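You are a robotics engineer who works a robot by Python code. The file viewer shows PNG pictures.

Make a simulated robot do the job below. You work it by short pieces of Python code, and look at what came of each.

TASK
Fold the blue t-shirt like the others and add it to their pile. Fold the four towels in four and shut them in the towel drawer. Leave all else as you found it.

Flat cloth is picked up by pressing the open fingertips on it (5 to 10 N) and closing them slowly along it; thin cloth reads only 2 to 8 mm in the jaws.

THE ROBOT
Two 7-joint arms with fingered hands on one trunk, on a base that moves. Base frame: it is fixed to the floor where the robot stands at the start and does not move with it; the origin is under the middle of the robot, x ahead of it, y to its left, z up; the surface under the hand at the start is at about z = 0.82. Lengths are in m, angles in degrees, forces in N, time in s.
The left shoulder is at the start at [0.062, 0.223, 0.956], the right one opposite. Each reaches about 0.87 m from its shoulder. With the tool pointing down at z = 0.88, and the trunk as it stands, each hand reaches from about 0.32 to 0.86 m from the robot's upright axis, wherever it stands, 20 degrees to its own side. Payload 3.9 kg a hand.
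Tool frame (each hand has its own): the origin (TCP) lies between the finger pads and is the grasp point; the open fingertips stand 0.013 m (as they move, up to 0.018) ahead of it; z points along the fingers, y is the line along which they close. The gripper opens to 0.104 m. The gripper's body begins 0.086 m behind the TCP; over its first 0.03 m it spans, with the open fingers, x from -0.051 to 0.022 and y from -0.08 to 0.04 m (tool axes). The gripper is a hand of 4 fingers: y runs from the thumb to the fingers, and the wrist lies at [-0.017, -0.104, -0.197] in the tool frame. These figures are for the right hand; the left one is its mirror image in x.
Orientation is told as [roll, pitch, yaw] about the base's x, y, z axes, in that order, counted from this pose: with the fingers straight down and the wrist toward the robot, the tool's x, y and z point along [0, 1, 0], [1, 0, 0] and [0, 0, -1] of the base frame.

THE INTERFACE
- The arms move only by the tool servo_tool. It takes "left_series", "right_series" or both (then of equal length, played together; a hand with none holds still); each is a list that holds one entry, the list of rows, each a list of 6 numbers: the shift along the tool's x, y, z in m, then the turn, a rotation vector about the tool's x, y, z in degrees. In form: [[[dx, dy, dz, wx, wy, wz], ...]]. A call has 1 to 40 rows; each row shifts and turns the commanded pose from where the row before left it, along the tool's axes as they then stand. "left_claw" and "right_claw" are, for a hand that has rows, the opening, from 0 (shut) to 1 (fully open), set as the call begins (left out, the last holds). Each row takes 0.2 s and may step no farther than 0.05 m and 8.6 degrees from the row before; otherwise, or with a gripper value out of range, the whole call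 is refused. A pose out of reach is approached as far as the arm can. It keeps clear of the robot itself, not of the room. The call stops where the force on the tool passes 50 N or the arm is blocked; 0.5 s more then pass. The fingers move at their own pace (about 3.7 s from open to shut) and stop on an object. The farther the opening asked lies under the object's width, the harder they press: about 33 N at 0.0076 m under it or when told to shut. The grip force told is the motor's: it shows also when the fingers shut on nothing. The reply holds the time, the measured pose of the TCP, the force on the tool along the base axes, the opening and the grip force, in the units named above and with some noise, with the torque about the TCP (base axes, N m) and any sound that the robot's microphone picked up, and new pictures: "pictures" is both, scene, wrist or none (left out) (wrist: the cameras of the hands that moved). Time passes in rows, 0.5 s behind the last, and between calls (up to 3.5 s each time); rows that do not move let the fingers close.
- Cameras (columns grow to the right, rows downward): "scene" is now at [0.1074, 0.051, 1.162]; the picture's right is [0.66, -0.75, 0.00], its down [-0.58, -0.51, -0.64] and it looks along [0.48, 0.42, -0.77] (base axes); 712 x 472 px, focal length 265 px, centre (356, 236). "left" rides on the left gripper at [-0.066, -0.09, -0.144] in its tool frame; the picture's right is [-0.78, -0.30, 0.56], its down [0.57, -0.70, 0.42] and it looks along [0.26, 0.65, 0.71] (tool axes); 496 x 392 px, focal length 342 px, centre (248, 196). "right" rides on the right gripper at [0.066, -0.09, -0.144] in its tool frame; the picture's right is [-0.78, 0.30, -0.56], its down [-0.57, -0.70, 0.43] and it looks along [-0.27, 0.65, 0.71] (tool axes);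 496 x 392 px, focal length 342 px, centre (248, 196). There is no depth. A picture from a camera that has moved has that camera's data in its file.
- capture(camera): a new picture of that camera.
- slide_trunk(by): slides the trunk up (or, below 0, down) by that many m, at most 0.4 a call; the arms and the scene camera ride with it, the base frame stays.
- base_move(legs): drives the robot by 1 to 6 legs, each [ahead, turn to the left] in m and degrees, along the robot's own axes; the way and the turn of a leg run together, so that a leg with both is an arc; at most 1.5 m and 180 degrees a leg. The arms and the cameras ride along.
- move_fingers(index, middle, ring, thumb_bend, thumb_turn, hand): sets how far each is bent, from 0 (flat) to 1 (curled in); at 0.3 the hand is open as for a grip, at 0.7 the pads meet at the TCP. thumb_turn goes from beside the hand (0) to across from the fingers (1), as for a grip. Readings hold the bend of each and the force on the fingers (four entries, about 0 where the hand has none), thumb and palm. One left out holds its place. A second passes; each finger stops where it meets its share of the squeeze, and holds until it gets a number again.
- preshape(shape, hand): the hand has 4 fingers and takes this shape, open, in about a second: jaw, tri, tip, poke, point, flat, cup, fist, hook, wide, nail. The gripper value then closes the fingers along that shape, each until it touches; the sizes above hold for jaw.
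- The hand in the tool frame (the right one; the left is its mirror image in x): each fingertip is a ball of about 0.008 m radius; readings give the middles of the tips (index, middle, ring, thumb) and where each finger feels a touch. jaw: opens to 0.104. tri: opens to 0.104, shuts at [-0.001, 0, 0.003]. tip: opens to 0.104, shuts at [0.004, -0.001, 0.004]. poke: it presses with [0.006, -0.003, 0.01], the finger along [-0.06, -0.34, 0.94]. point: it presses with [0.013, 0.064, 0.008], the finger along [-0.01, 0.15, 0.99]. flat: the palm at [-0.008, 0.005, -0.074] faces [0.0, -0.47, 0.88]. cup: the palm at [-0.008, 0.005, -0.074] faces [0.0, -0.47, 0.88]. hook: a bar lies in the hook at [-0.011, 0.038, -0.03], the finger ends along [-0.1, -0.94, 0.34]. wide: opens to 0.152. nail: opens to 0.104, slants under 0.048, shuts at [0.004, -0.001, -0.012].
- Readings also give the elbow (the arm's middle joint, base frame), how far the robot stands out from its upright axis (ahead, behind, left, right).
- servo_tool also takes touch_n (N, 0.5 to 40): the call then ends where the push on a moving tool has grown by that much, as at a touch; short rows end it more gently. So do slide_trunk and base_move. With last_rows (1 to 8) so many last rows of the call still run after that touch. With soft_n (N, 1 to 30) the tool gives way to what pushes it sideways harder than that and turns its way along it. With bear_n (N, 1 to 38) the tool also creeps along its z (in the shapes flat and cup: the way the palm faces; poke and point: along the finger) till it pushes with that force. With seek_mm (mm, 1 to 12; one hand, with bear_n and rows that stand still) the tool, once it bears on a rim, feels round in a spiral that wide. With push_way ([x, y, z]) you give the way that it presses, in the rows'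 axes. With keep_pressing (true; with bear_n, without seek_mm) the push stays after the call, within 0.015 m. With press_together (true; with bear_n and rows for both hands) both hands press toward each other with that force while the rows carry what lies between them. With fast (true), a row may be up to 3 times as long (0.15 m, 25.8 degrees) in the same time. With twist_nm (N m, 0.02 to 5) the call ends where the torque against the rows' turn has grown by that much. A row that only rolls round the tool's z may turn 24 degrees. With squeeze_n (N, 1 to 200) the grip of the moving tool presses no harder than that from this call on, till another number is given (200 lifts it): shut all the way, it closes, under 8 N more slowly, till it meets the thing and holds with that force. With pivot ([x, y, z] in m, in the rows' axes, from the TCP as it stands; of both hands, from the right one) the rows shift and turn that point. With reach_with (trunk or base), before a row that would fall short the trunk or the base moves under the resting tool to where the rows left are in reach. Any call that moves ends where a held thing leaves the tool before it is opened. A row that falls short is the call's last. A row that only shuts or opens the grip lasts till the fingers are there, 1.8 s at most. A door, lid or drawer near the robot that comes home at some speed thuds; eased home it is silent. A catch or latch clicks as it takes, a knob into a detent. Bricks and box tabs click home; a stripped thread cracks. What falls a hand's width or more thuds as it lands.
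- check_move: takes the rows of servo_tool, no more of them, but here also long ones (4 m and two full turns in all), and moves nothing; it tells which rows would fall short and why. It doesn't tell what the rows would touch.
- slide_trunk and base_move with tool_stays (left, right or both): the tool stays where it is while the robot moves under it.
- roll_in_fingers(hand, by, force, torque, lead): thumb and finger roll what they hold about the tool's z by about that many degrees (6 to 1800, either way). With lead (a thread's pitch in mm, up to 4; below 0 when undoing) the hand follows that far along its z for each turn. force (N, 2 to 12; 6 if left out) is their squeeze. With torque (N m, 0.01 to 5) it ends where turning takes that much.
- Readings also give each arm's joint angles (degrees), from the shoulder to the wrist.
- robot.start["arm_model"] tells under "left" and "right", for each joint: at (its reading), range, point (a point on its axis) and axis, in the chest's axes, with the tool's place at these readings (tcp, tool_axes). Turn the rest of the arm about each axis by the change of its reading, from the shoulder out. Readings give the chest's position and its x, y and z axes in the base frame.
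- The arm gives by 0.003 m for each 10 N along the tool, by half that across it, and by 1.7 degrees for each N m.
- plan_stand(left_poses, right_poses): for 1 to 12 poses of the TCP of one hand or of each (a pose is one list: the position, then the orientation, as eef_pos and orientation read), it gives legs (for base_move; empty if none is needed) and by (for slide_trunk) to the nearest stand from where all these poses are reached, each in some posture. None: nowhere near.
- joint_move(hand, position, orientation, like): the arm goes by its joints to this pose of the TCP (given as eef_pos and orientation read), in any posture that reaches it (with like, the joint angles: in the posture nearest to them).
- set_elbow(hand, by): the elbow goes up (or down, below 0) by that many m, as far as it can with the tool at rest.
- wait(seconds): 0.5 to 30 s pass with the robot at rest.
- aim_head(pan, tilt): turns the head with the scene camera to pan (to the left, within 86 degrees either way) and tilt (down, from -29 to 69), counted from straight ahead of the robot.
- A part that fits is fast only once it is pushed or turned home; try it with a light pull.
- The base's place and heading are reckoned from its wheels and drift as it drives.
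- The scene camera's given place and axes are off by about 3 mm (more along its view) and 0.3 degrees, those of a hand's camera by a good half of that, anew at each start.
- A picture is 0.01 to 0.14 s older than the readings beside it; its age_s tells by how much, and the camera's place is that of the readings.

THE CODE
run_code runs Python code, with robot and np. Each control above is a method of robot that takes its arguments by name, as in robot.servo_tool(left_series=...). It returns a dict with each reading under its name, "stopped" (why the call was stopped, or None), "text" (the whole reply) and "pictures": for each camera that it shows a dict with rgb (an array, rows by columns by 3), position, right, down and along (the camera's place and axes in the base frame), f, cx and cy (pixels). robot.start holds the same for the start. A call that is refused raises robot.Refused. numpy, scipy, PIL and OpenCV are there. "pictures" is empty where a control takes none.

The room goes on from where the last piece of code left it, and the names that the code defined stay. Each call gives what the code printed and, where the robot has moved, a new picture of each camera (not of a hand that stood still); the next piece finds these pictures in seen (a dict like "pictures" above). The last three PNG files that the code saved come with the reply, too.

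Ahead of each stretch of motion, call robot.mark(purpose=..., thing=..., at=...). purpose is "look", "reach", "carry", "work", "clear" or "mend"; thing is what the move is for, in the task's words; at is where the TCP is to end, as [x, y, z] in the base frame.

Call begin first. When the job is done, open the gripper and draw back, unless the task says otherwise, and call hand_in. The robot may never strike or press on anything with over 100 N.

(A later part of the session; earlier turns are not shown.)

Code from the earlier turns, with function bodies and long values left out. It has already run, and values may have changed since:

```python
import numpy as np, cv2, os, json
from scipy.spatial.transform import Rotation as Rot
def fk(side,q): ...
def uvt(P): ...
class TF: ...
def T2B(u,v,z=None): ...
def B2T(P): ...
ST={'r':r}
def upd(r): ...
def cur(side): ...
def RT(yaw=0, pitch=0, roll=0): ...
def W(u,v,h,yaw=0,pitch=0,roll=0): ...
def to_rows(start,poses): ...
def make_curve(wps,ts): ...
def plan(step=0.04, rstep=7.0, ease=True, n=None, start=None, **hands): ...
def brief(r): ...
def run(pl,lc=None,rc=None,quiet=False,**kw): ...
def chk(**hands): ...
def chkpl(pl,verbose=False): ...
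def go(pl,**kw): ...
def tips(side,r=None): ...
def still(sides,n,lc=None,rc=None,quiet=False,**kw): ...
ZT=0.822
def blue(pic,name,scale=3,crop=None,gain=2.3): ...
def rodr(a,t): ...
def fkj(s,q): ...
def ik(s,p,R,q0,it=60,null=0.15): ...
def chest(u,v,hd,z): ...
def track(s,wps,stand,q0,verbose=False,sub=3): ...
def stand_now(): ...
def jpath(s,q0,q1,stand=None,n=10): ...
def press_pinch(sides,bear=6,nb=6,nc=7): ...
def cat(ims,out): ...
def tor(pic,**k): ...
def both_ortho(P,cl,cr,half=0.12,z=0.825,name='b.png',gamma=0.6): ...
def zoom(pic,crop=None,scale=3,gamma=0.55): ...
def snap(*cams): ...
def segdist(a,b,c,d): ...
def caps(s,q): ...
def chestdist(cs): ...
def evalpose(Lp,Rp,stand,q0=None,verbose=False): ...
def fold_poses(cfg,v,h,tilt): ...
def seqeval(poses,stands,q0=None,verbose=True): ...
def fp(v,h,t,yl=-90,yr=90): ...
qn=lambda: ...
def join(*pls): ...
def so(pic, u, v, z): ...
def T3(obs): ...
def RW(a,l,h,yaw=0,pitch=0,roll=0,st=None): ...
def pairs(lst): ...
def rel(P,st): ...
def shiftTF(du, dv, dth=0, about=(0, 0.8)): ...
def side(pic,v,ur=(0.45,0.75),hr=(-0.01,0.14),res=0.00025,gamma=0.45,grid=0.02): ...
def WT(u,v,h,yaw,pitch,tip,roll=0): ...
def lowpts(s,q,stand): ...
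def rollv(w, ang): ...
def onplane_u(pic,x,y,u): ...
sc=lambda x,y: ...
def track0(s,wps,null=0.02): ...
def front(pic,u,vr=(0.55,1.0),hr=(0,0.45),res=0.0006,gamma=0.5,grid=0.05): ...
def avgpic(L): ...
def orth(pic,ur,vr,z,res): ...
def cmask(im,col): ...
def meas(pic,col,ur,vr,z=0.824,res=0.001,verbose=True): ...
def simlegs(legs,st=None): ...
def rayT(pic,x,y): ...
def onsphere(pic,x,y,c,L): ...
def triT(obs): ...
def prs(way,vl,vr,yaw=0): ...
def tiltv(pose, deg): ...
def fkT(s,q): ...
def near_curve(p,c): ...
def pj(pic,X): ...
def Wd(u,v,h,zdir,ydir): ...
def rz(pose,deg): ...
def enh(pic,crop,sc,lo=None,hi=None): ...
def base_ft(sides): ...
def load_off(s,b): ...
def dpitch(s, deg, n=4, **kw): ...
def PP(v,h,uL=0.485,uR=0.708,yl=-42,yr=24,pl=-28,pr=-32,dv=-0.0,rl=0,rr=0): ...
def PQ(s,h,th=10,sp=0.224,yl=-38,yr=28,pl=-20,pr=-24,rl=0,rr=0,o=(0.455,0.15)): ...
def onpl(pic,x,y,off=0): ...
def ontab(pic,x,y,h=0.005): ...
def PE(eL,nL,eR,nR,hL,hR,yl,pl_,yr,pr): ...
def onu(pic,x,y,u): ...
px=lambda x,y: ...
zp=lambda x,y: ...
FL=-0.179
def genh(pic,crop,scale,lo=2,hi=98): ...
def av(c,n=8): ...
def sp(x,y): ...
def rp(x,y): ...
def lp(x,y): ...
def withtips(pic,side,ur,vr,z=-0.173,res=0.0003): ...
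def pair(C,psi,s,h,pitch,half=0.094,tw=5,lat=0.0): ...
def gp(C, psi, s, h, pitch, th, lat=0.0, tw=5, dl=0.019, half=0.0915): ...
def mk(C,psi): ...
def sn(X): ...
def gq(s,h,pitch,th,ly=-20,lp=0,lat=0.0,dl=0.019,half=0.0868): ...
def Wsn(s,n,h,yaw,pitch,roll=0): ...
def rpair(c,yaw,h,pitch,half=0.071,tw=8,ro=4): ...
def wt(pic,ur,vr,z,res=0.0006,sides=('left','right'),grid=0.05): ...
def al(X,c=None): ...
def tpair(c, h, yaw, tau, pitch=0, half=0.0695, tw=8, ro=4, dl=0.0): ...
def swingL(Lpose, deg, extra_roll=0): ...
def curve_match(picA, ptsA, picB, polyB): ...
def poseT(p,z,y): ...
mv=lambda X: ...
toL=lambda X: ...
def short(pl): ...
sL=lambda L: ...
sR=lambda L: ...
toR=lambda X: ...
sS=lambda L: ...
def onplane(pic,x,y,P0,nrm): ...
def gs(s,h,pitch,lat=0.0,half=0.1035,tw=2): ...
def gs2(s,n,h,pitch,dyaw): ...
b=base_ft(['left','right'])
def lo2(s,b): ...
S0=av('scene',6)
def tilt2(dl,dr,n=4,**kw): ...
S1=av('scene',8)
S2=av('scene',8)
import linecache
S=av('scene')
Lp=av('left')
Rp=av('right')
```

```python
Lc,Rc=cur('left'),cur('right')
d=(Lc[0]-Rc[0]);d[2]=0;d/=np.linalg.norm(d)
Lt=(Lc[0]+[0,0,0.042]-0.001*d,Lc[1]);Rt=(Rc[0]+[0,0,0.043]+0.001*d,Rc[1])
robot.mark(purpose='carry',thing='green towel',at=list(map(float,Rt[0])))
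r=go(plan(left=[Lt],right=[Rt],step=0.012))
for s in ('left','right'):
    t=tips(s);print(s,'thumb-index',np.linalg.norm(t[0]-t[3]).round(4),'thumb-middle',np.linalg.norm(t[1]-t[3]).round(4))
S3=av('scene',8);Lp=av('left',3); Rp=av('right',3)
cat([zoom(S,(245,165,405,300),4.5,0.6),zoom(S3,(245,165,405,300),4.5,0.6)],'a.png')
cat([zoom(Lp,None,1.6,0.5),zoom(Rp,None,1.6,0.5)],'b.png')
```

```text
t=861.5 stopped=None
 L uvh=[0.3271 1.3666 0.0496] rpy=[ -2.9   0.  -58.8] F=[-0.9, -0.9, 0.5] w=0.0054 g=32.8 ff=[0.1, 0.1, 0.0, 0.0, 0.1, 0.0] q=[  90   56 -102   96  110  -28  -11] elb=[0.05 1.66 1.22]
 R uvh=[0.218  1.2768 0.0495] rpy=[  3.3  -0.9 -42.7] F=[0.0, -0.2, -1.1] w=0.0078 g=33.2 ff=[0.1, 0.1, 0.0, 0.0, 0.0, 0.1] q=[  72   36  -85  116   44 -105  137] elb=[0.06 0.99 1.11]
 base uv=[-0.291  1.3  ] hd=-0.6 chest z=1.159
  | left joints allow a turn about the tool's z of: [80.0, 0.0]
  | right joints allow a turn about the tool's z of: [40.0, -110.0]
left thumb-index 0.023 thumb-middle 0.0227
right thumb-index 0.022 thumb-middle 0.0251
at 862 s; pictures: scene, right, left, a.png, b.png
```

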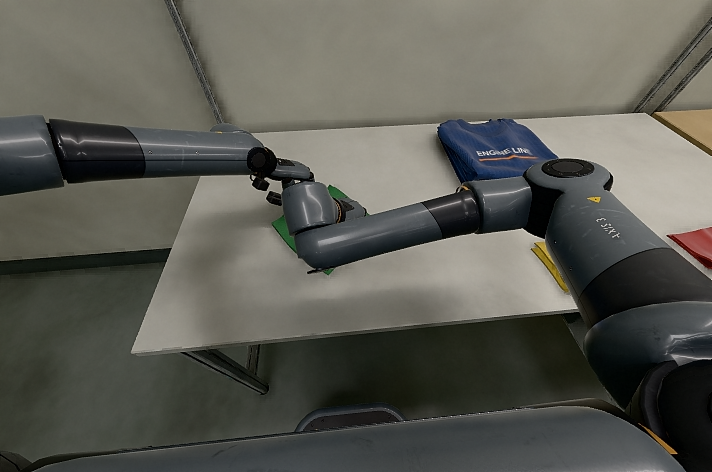

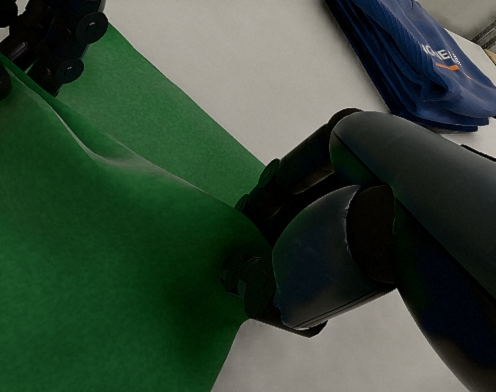

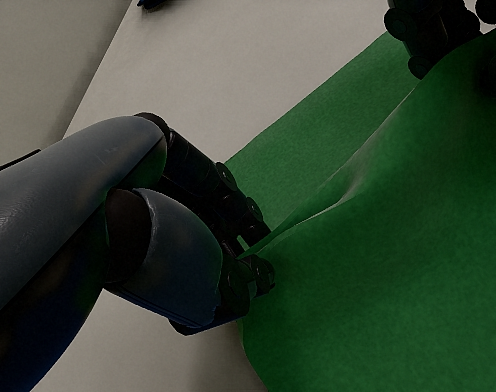

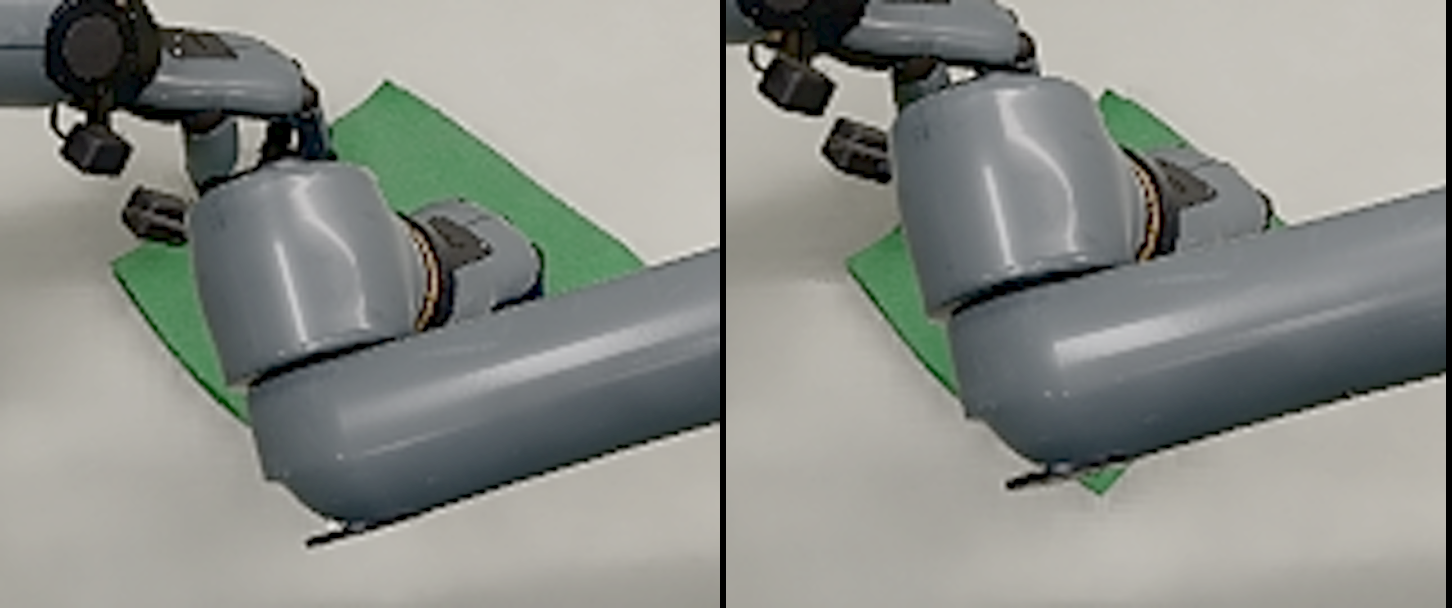

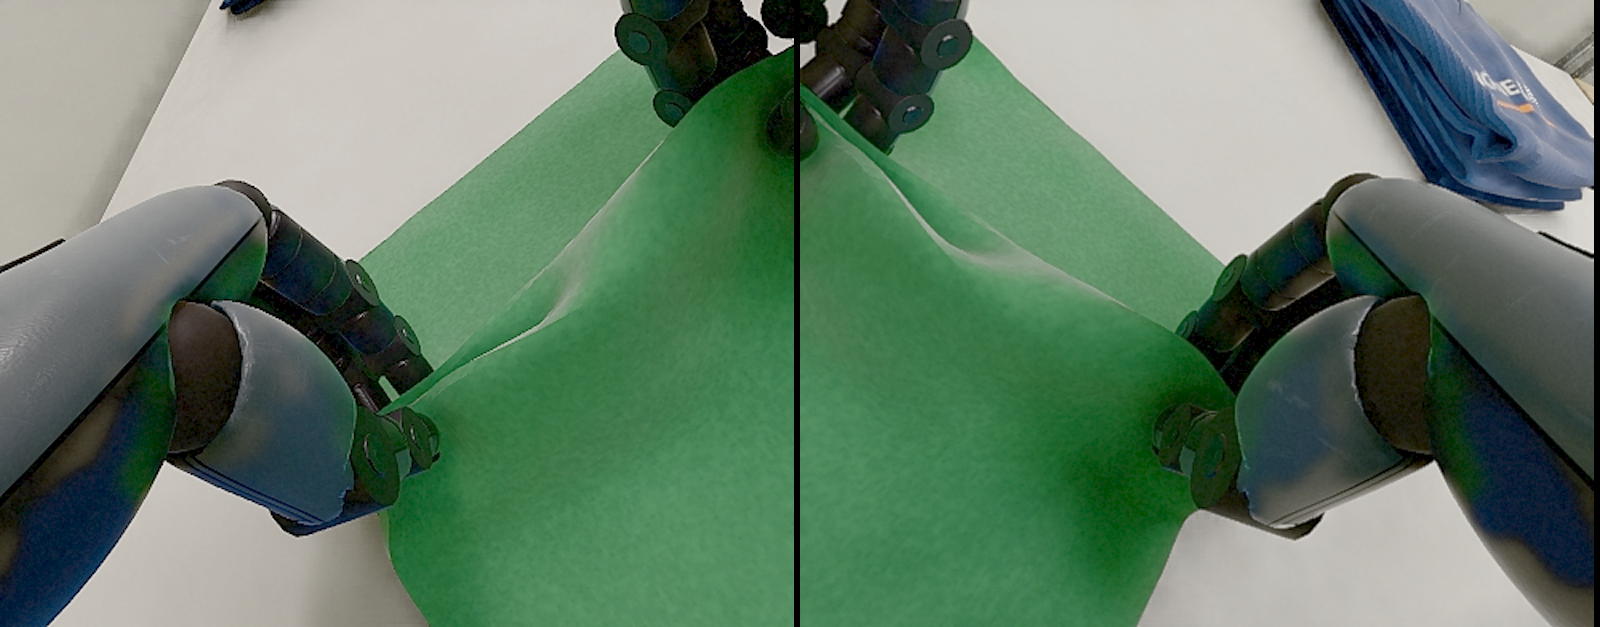

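```python
Lc,Rc=cur('left'),cur('right')
Lt=(Lc[0]+[0,0,0.05],Lc[1]);Rt=(Rc[0]+[0,0,0.05],Rc[1])
r=go(plan(left=[Lt],right=[Rt],step=0.015))
for s in ('left','right'):
    t=tips(s);print(s,'thumb-index',np.linalg.norm(t[0]-t[3]).round(4),'thumb-middle',np.linalg.norm(t[1]-t[3]).round(4))
S4=av('scene',8);Lp=av('left',3); Rp=av('right',3)
cat([zoom(S3,(245,165,405,300),4.5,0.6),zoom(S4,(245,165,405,300),4.5,0.6)],'a.png')
cat([zoom(Lp,None,1.6,0.5),zoom(Rp,None,1.6,0.5)],'b.png')
```

```text
t=863.2 stopped=None
 L uvh=[0.3276 1.3666 0.0989] rpy=[ -2.9   0.  -58.9] F=[-0.7, -1.0, 0.4] w=0.0036 g=33.0 ff=[0.0, 0.0, 0.1, 0.1, 0.0, 0.1] q=[  95   59 -100   98  113  -32  -11] elb=[0.04 1.67 1.24]
 R uvh=[0.2179 1.277  0.099 ] rpy=[  3.2  -0.7 -42.5] F=[-0.2, 0.4, -1.0] w=0.0078 g=33.2 ff=[0.0, 0.0, 0.0, 0.1, 0.0, 0.0] q=[  83   40  -86  120   56 -104  139] elb=[0.07 0.98 1.17]
 base uv=[-0.291  1.3  ] hd=-0.6 chest z=1.157
  | left joints allow a turn about the tool's z of: [80.0, -10.0]
  | right joints allow a turn about the tool's z of: [40.0, -110.0]
left thumb-index 0.0218 thumb-middle 0.0227
right thumb-index 0.022 thumb-middle 0.0251
at 863 s; pictures: scene, right, left, a.png, b.png
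```

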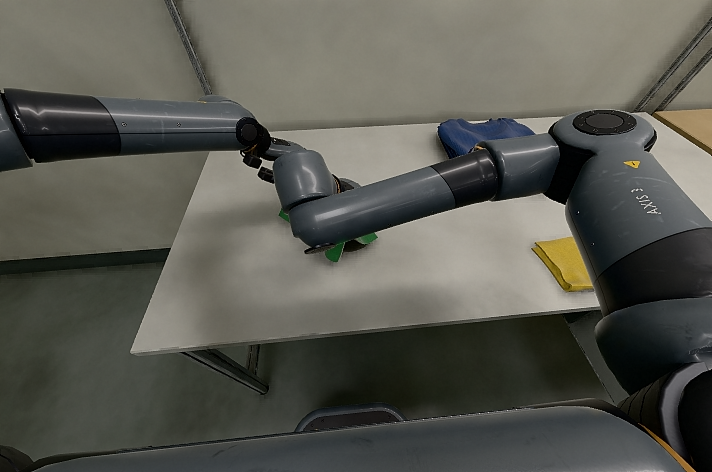

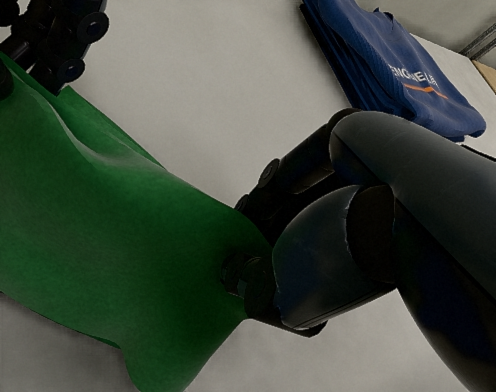

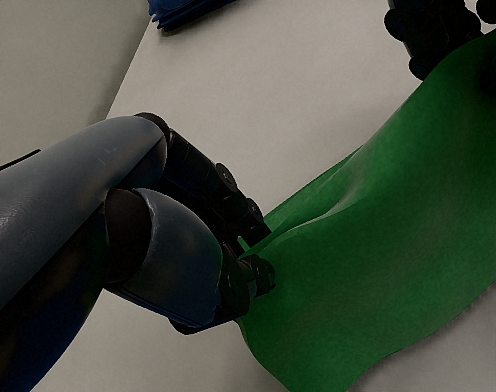

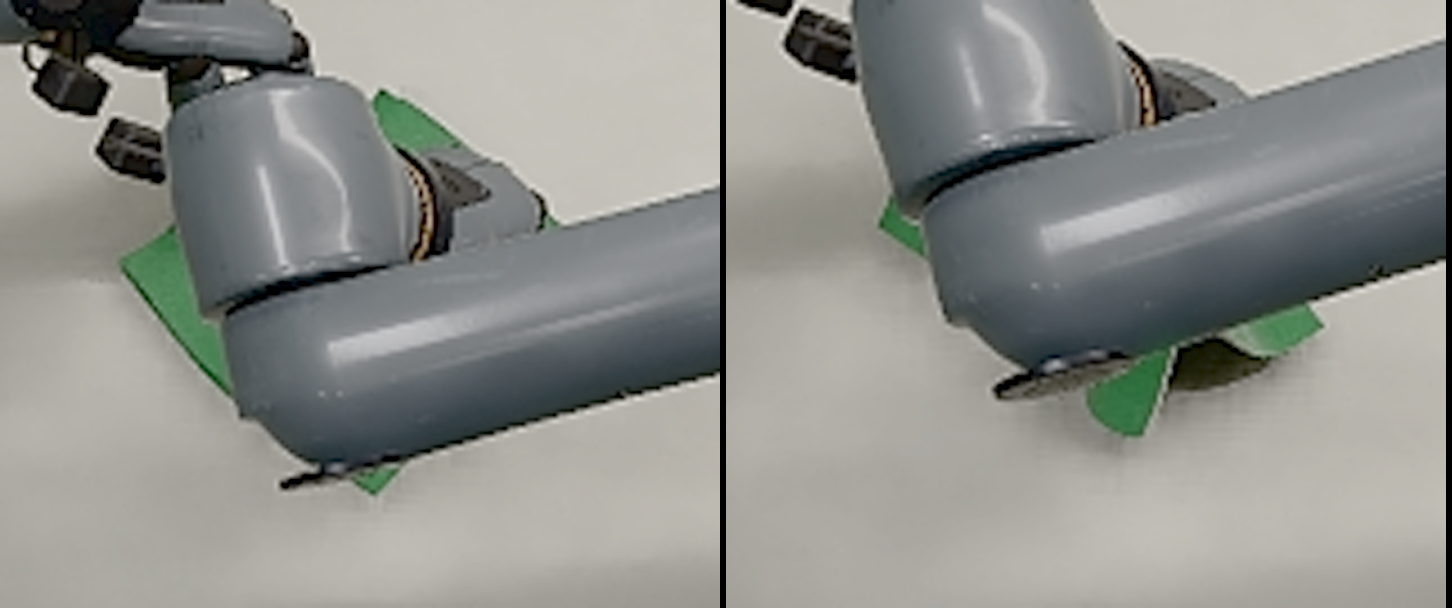

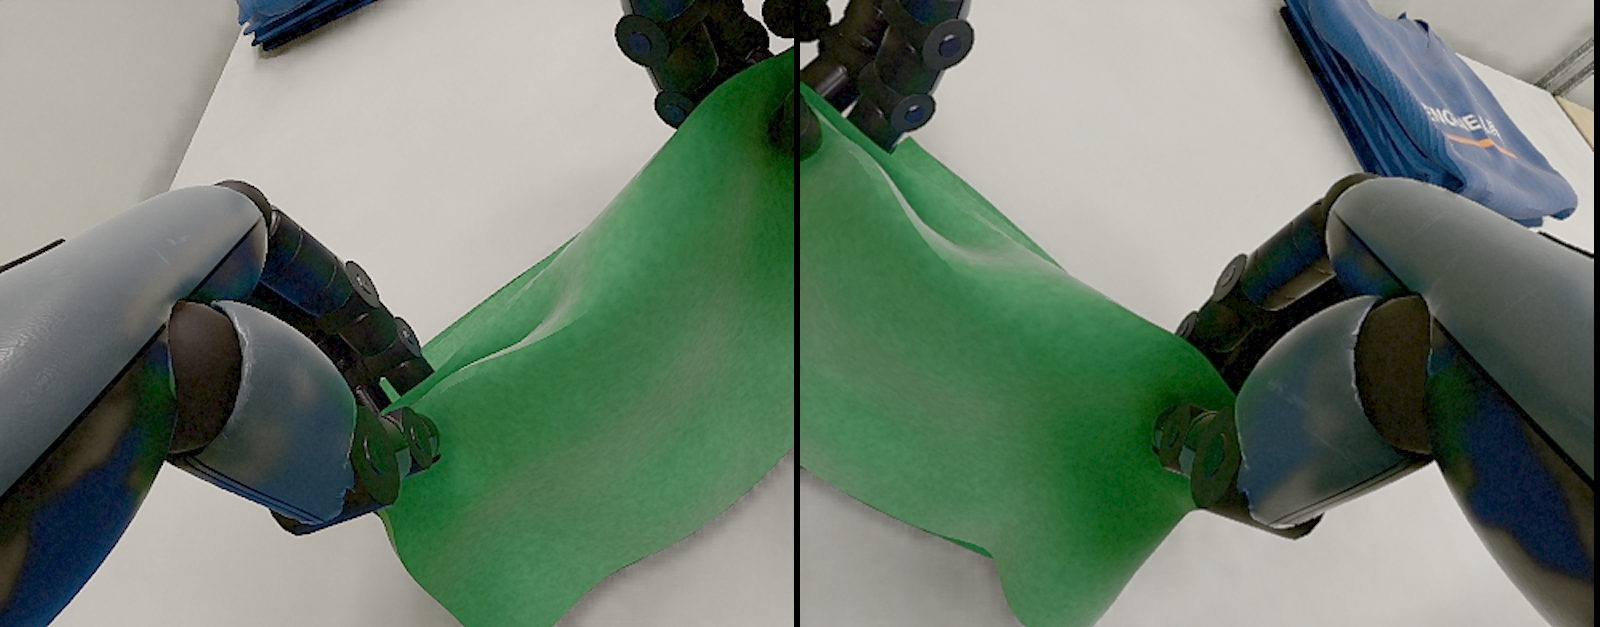

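```python
S4=av('scene',24)
cat([zoom(S4,(315,225,390,275),12,0.4)],'a.png')
print(S4['rgb'][244:252,345:362].reshape(-1,3).mean(0))
for y in range(240,256): print(y,[tuple(np.round(S4['rgb'][y,x]).astype(int).tolist()) for x in (346,350,354,358)])
```

```text
[23.56617647 23.22794118 15.28676471]
240 [(19, 40, 25), (37, 43, 36), (0, 0, 0), (87, 100, 78)]
241 [(61, 80, 64), (0, 2, 0), (4, 5, 0), (93, 99, 83)]
242 [(0, 3, 0), (2, 4, 0), (5, 7, 0), (2, 3, 0)]
243 [(0, 3, 0), (5, 5, 0), (6, 7, 0), (2, 3, 0)]
244 [(2, 3, 0), (6, 6, 1), (7, 8, 1), (11, 12, 4)]
245 [(5, 6, 1), (7, 7, 1), (6, 7, 1), (12, 12, 3)]
246 [(6, 6, 1), (8, 8, 2), (9, 10, 3), (16, 17, 6)]
247 [(6, 6, 0), (7, 8, 0), (12, 12, 3), (20, 20, 9)]
248 [(9, 10, 2), (10, 10, 2), (13, 13, 4), (27, 26, 17)]
249 [(10, 10, 2), (12, 12, 3), (18, 18, 8), (37, 35, 26)]
250 [(16, 16, 7), (17, 17, 8), (26, 24, 15), (98, 96, 87)]
251 [(29, 27, 19), (31, 29, 21), (94, 92, 83), (95, 92, 84)]
252 [(78, 75, 67), (84, 82, 74), (87, 84, 76), (102, 99, 90)]
253 [(69, 66, 58), (85, 83, 75), (94, 91, 83), (111, 108, 99)]
254 [(72, 69, 62), (96, 93, 85), (104, 101, 93), (114, 110, 101)]
255 [(88, 85, 77), (102, 98, 90), (114, 111, 103), (118, 115, 106)]
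at 863 s; pictures: a.png
```

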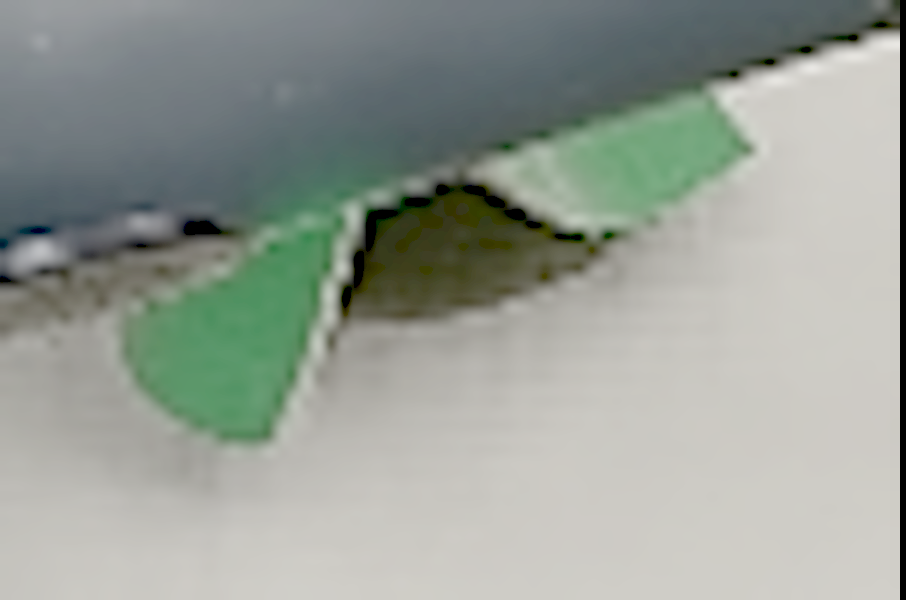

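```python
Lc,Rc=cur('left'),cur('right')
mid=(Lc[0]+Rc[0])/2;dd=Lc[0]-Rc[0];yb=np.degrees(np.arctan2(dd[1],dd[0]))-90
Rz=Rot.from_euler('z',yb,degrees=True).as_matrix()
REL={s:(Rz.T@(p[0]-mid),Rz.T@p[1]) for s,p in (('left',Lc),('right',Rc))}
def gp(u,v,h,yaw=0,pitch=0,roll=0):
    Rm=Rot.from_euler('xyz',[roll,pitch,yaw+np.degrees(TF.th)],degrees=True).as_matrix();c=np.array(T2B(u,v,ZT+h))
    return tuple((c+Rm@REL[s][0],Rm@REL[s][1]) for s in ('left','right'))
print(REL,yb-np.degrees(TF.th),B2T(mid))
st=stand_now();print(st)
ps=[gp(0.272,1.322,0.14,-50),gp(0.25,1.315,0.175,-35),gp(0.2,1.305,0.19,-15),gp(0.17,1.30,0.19,0)]
o=seqeval(ps,[st]*4,qn())
q1=o[-1]['q']
F_=FL
lay=[(-0.10,0.19,0),(-0.2,0.08,10),(-0.26,F_+0.165,25),(-0.24,F_+0.13,38),(-0.20,F_+0.112,45),(-0.16,F_+0.095,45),(-0.12,F_+0.07,40),(-0.085,F_+0.045,28),(-0.05,F_+0.03,8)]
for bu in (-0.56,-0.62,-0.68):
  for cz in (1.16,1.05,0.98):
    ps=[gp(u,0.335,h,0,p) for u,h,p in lay]
    ps[0]=gp(bu+0.46,0.335,0.19,0,0)
    o=seqeval(ps,[(bu,0.335,0,cz)]*len(ps),q1,False)
    print(bu,cz,'err',[round(x['err'],3) for x in o],'mg',min(round(x['mg']) for x in o),'dc',round(min(x['dc'] for x in o),3),'da',round(min(x['da'] for x in o),3))
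```

```text
{'left': (array([-2.96072892e-17,  7.07983933e-02, -5.00000000e-05]), array([[ 0.14065697,  0.99003275, -0.00712537],
       [ 0.98876487, -0.14083734, -0.05008867],
       [-0.05059294,  0.        , -0.99871936]])), 'right': (array([-4.67205437e-17, -7.07983933e-02,  5.00000000e-05]), array([[-0.1448697 ,  0.98944262,  0.00400833],
       [ 0.98787509,  0.14440929,  0.05699793],
       [ 0.05581734,  0.012217  , -0.99836625]]))} -50.75645492841351 [0.27275202 1.32180258 0.92095   ]
(np.float64(-0.29164949675105967), np.float64(1.2981316851112983), np.float64(-0.5527571029142377), np.float64(1.157))
(np.float64(-0.29164949675105967), np.float64(1.2981316851112983), np.float64(-0.5527571029142377), np.float64(1.157)) err 0.000 mg 20 chest 0.074 arms 0.012 {'left': [76, 61, -71, 101, 97, -50, -4], 'right': [101, 44, -95, 122, 69, -95, 142]}
(np.float64(-0.29164949675105967), np.float64(1.2981316851112983), np.float64(-0.5527571029142377), np.float64(1.157)) err 0.000 mg 12 chest 0.084 arms 0.012 {'left': [78, 70, -72, 116, 82, -50, 26], 'right': [103, 56, -94, 132, 65, -87, 127]}
(np.float64(-0.29164949675105967), np.float64(1.2981316851112983), np.float64(-0.5527571029142377), np.float64(1.157)) err 0.000 mg 1 chest 0.097 arms 0.012 {'left': [77, 78, -72, 136, 64, -60, 64], 'right': [97, 70, -89, 143, 58, -78, 107]}
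(np.float64(-0.29164949675105967), np.float64(1.2981316851112983), np.float64(-0.5527571029142377), np.float64(1.157)) err 0.000 mg 0 chest 0.101 arms 0.012 {'left': [45, 57, -41, 144, 46, -96, 73], 'right': [53, 62, -48, 144, 49, -90, 77]}
-0.56 1.16 err [np.float64(0.0), np.float64(0.0), np.float64(0.0), np.float64(0.0), np.float64(0.0), np.float64(0.0), np.float64(0.0), np.float64(0.0), np.float64(0.0)] mg 0 dc -0.028 da 0.012
-0.56 1.05 err [np.float64(0.0), np.float64(0.051), np.float64(0.049), np.float64(0.0), np.float64(0.0), np.float64(0.0), np.float64(0.0), np.float64(0.0), np.float64(0.0)] mg 0 dc 0.068 da -0.03
-0.56 0.98 err [np.float64(0.0), np.float64(0.04), np.float64(0.06), np.float64(0.009), np.float64(0.0), np.float64(0.0), np.float64(0.0), np.float64(0.0), np.float64(0.0)] mg 0 dc 0.085 da -0.038
-0.62 1.16 err [np.float64(0.0), np.float64(0.0), np.float64(0.0), np.float64(0.0), np.float64(0.0), np.float64(0.0), np.float64(0.0), np.float64(0.0), np.float64(0.0)] mg 0 dc 0.077 da 0.012
-0.62 1.05 err [np.float64(0.0), np.float64(0.001), np.float64(0.002), np.float64(0.0), np.float64(0.0), np.float64(0.0), np.float64(0.0), np.float64(0.0), np.float64(0.0)] mg 0 dc 0.069 da 0.011
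-0.62 0.98 err [np.float64(0.0), np.float64(0.0), np.float64(0.013), np.float64(0.0), np.float64(0.0), np.float64(0.0), np.float64(0.0), np.float64(0.0), np.float64(0.0)] mg 0 dc 0.086 da 0.003
-0.68 1.16 err [np.float64(0.0), np.float64(0.0), np.float64(0.0), np.float64(0.0), np.float64(0.0), np.float64(0.0), np.float64(0.0), np.float64(0.0), np.float64(0.0)] mg 0 dc 0.068 da 0.012
-0.68 1.05 err [np.float64(0.0), np.float64(0.0), np.float64(0.0), np.float64(0.0), np.float64(0.0), np.float64(0.0), np.float64(0.0), np.float64(0.0), np.float64(0.0)] mg 2 dc 0.084 da 0.012
-0.68 0.98 err [np.float64(0.0), np.float64(0.0), np.float64(0.0), np.float64(0.0), np.float64(0.0), np.float64(0.0), np.float64(0.0), np.float64(0.0), np.float64(0.0)] mg 6 dc 0.087 da 0.012
at 863 s; pictures: none, as the robot has not moved
```

```python
ps=[gp(0.272,1.322,0.145,-49),gp(0.265,1.315,0.178,-33),gp(0.255,1.305,0.19,-15),gp(0.25,1.30,0.19,0)]
o=seqeval(ps,[st]*4,qn())
pl=plan(left=[p[0] for p in ps],right=[p[1] for p in ps],step=0.022,rstep=5)
print(len(pl['left']),short(pl))
robot.mark(purpose='carry',thing='green towel',at=list(map(float,ps[-1][1][0])))
r=go(pl)
for s in ('left','right'):
    t=tips(s);print(s,'thumb-index',np.linalg.norm(t[0]-t[3]).round(4),'thumb-middle',np.linalg.norm(t[1]-t[3]).round(4))
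S4=av('scene',8);Lp=av('left',3); Rp=av('right',3)
cat([zoom(S4,(260,130,460,290),5,0.6)],'a.png')
cat([zoom(Lp,None,1.6,0.5),zoom(Rp,None,1.6,0.5)],'b.png')
```

```text
(np.float64(-0.29164949675105967), np.float64(1.2981316851112983), np.float64(-0.5527571029142377), np.float64(1.157)) err 0.000 mg 21 chest 0.075 arms 0.012 {'left': [77, 62, -72, 101, 97, -50, -2], 'right': [101, 45, -95, 123, 69, -94, 141]}
(np.float64(-0.29164949675105967), np.float64(1.2981316851112983), np.float64(-0.5527571029142377), np.float64(1.157)) err 0.000 mg 15 chest 0.084 arms 0.012 {'left': [79, 69, -73, 114, 82, -50, 27], 'right': [102, 56, -94, 129, 64, -85, 123]}
(np.float64(-0.29164949675105967), np.float64(1.2981316851112983), np.float64(-0.5527571029142377), np.float64(1.157)) err 0.000 mg 12 chest 0.095 arms 0.012 {'left': [79, 72, -74, 125, 67, -58, 57], 'right': [96, 66, -90, 132, 59, -74, 101]}
(np.float64(-0.29164949675105967), np.float64(1.2981316851112983), np.float64(-0.5527571029142377), np.float64(1.157)) err 0.000 mg 13 chest 0.101 arms 0.012 {'left': [79, 71, -74, 131, 59, -69, 79], 'right': [90, 71, -85, 130, 59, -64, 82]}
14 ok
t=866.4 stopped=None
 L uvh=[0.2498 1.3703 0.19  ] rpy=[-3.2  0.1 -8.1] F=[0.1, -0.8, -0.1] w=0.0015 g=33.1 ff=[0.0, 0.0, 0.0, 0.0, 0.1, 0.0] q=[ 118   71 -116  131   63  -49   90] elb=[-0.02  1.69  1.33]
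 R uvh=[0.2504 1.229  0.19  ] rpy=[ 3.  -0.5  8.2] F=[-1.1, -0.5, -0.9] w=0.0060 g=32.9 ff=[0.0, 0.0, 0.1, 0.0, 0.0, 0.0] q=[ 84  69 -79 130  58 -67  80] elb=[-0.01  0.87  1.23]
 base uv=[-0.291  1.3  ] hd=-0.6 chest z=1.160
  | left joints allow a turn about the tool's z of: [40.0, -50.0]
  | right joints allow a turn about the tool's z of: [50.0, -230.0]
left thumb-index 0.0239 thumb-middle 0.0234
right thumb-index 0.02 thumb-middle 0.0232
at 867 s; pictures: scene, right, left, a.png, b.png
```

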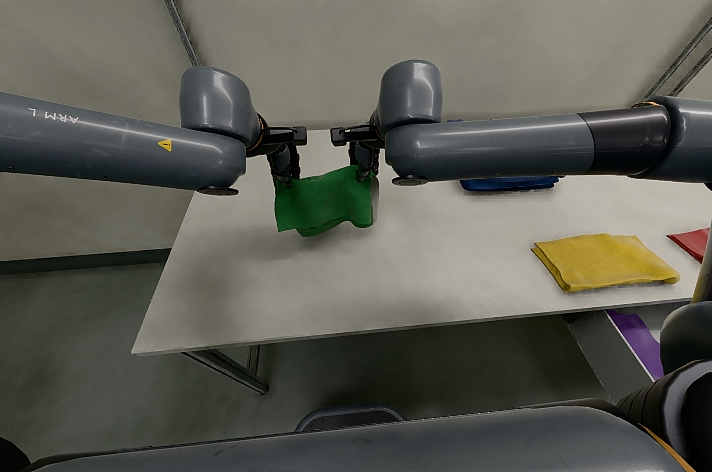

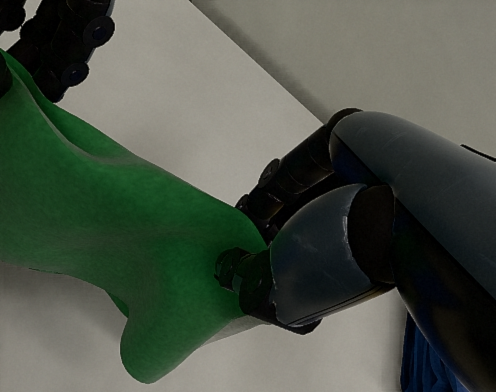

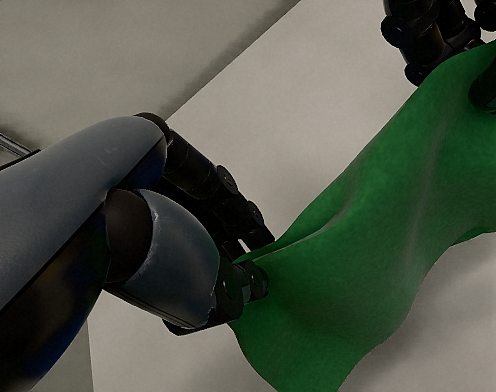

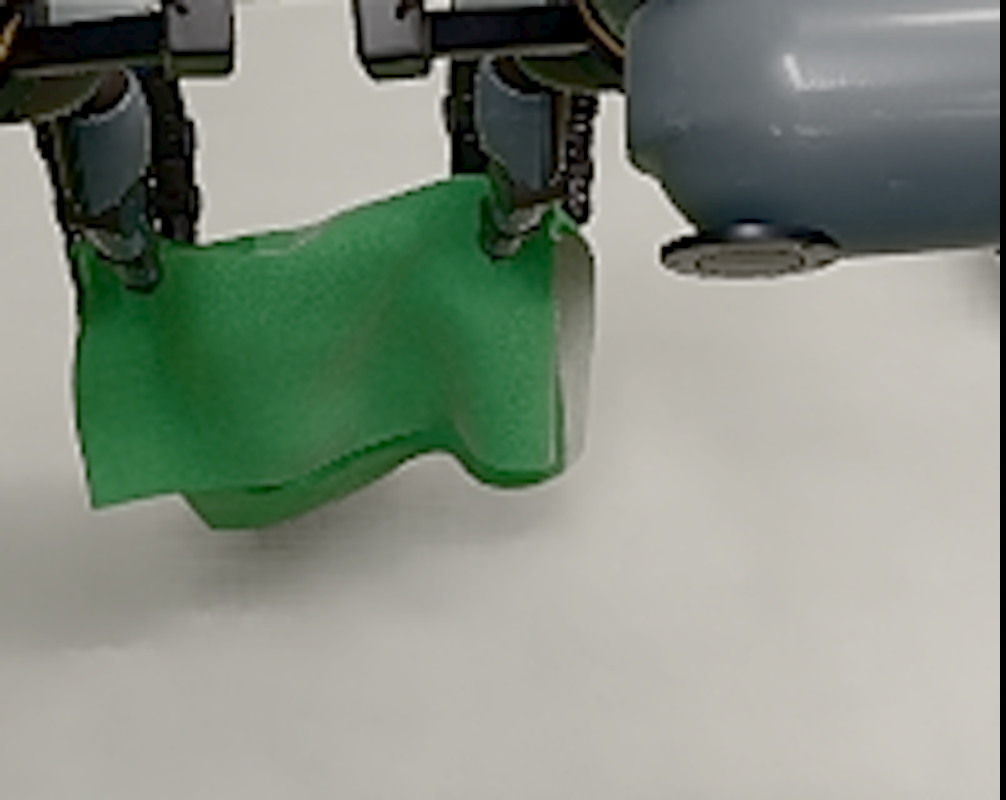

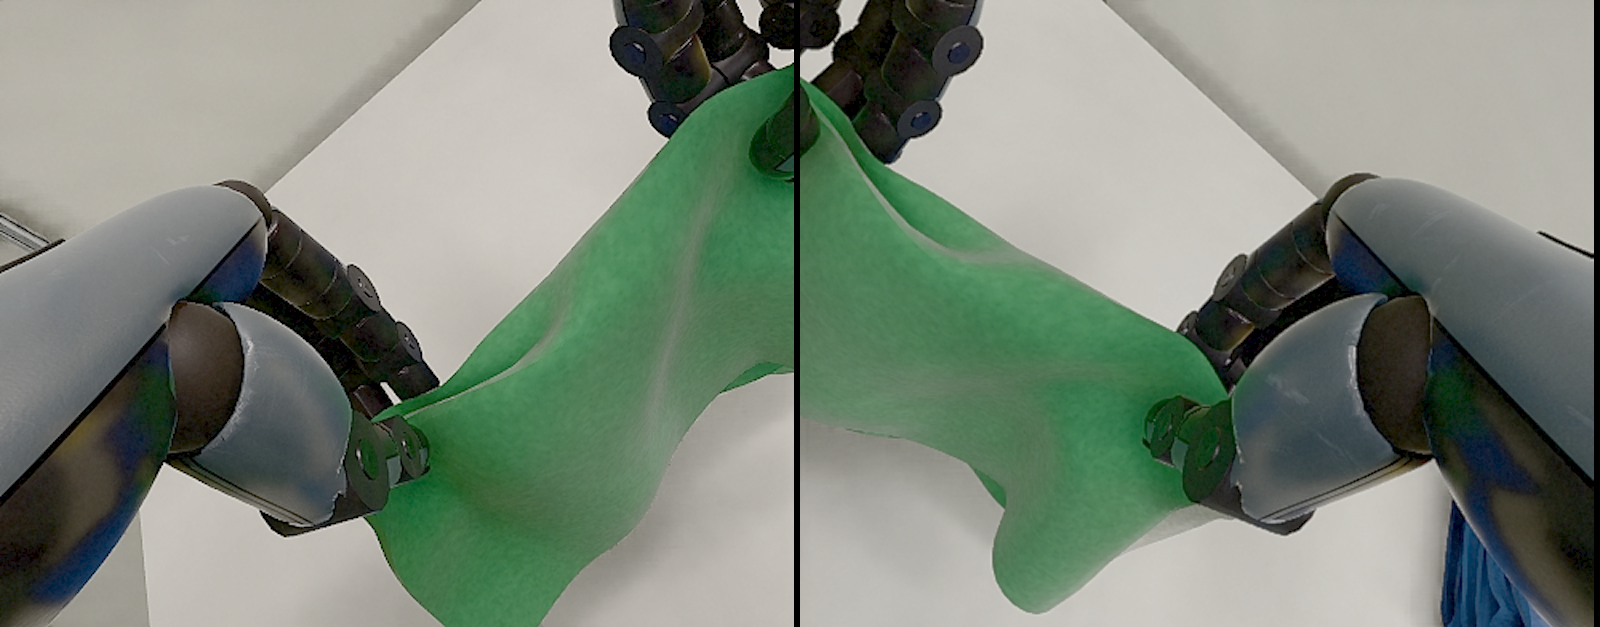

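```python
S4=av('scene',24);Lp=av('left',10); Rp=av('right',10)
print(B2T(np.array(S4['position'])))
for nm,(x,y) in dict(nl=(93,505),low=(215,528),low2=(262,526),mid=(435,445),r=(510,487),topL=(80,245),topR=(480,178)).items():
    print(nm,[np.round(onu(S4,260+x/5,130+y/5,u),3).tolist() for u in (0.21,0.23,0.25,0.27,0.29)])
cat([zoom(S4,(265,155,390,245),9,0.45)],'a.png')
cat([zoom(Lp,(300,180,496,392),3.5,0.45),zoom(Rp,(0,200,260,392),3.5,0.45)],'b.png')
```

```text
[-0.16710174  1.29019852  1.3655    ]
nl [[0.21, 1.422, 0.096], [0.23, 1.43, 0.072], [0.25, 1.436, 0.049], [0.27, 1.444, 0.025], [0.29, 1.45, 0.001]]
low [[0.21, 1.373, 0.074], [0.23, 1.378, 0.049], [0.25, 1.382, 0.024], [0.27, 1.387, -0.001], [0.29, 1.391, -0.026]]
low2 [[0.21, 1.352, 0.073], [0.23, 1.356, 0.048], [0.25, 1.359, 0.023], [0.27, 1.362, -0.002], [0.29, 1.366, -0.027]]
mid [[0.21, 1.273, 0.119], [0.23, 1.272, 0.096], [0.25, 1.271, 0.074], [0.27, 1.27, 0.051], [0.29, 1.269, 0.029]]
r [[0.21, 1.24, 0.087], [0.23, 1.238, 0.063], [0.25, 1.235, 0.039], [0.27, 1.232, 0.014], [0.29, 1.23, -0.01]]
topL [[0.21, 1.395, 0.238], [0.23, 1.4, 0.222], [0.25, 1.406, 0.205], [0.27, 1.411, 0.189], [0.29, 1.417, 0.173]]
topR [[0.21, 1.254, 0.256], [0.23, 1.252, 0.241], [0.25, 1.25, 0.225], [0.27, 1.248, 0.21], [0.29, 1.246, 0.195]]
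at 867 s; pictures: a.png, b.png
```

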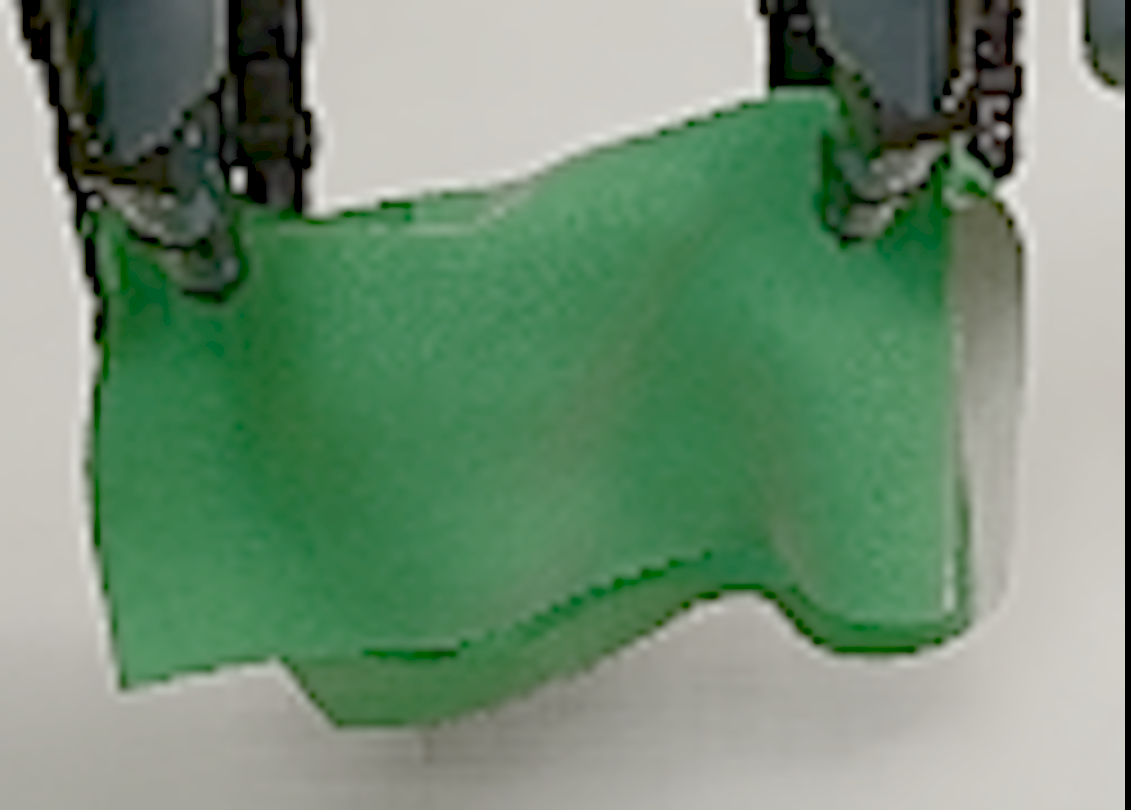

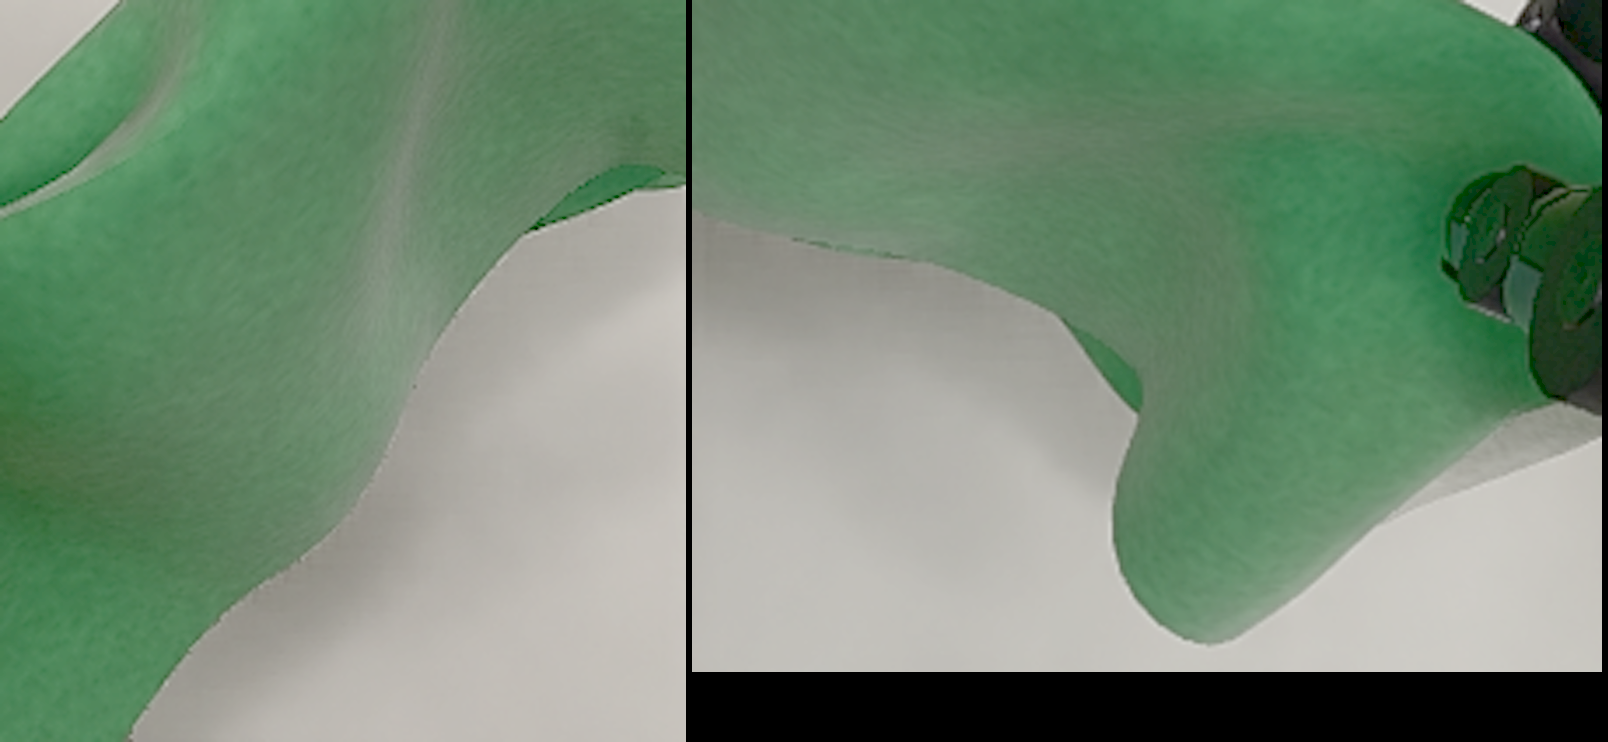

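```python
ps=gp(0.25,1.30,0.135,0)
robot.mark(purpose='mend',thing='green towel',at=list(map(float,ps[0][0])))
r=go(plan(left=[ps[0]],right=[ps[1]],step=0.012))
S5=av('scene',16);Lp=av('left',4); Rp=av('right',4)
cat([zoom(S5,(265,175,390,265),9,0.45)],'a.png')
cat([zoom(Lp,None,1.6,0.5),zoom(Rp,None,1.6,0.5)],'b.png')
```

```text
t=869.1 stopped=None
 L uvh=[0.25   1.3714 0.1349] rpy=[-2.8  0.2 -7.8] F=[0.3, -1.3, 0.2] w=0.0015 g=33.2 ff=[0.0, 0.0, 0.1, 0.0, 0.0, 0.1] q=[ 111   68 -118  130   51  -48   97] elb=[-0.    1.69  1.3 ]
 R uvh=[0.2494 1.2296 0.1345] rpy=[ 3.3 -1.1  8.6] F=[-0.9, 0.1, -0.7] w=0.0060 g=33.4 ff=[0.1, 0.0, 0.0, 0.0, 0.1, 0.1] q=[ 77  67 -82 129  47 -64  84] elb=[-0.    0.87  1.2 ]
 base uv=[-0.291  1.3  ] hd=-0.6 chest z=1.159
  | left joints allow a turn about the tool's z of: [40.0, -50.0]
  | right joints allow a turn about the tool's z of: [50.0, -230.0]
at 870 s; pictures: scene, right, left, a.png, b.png
```

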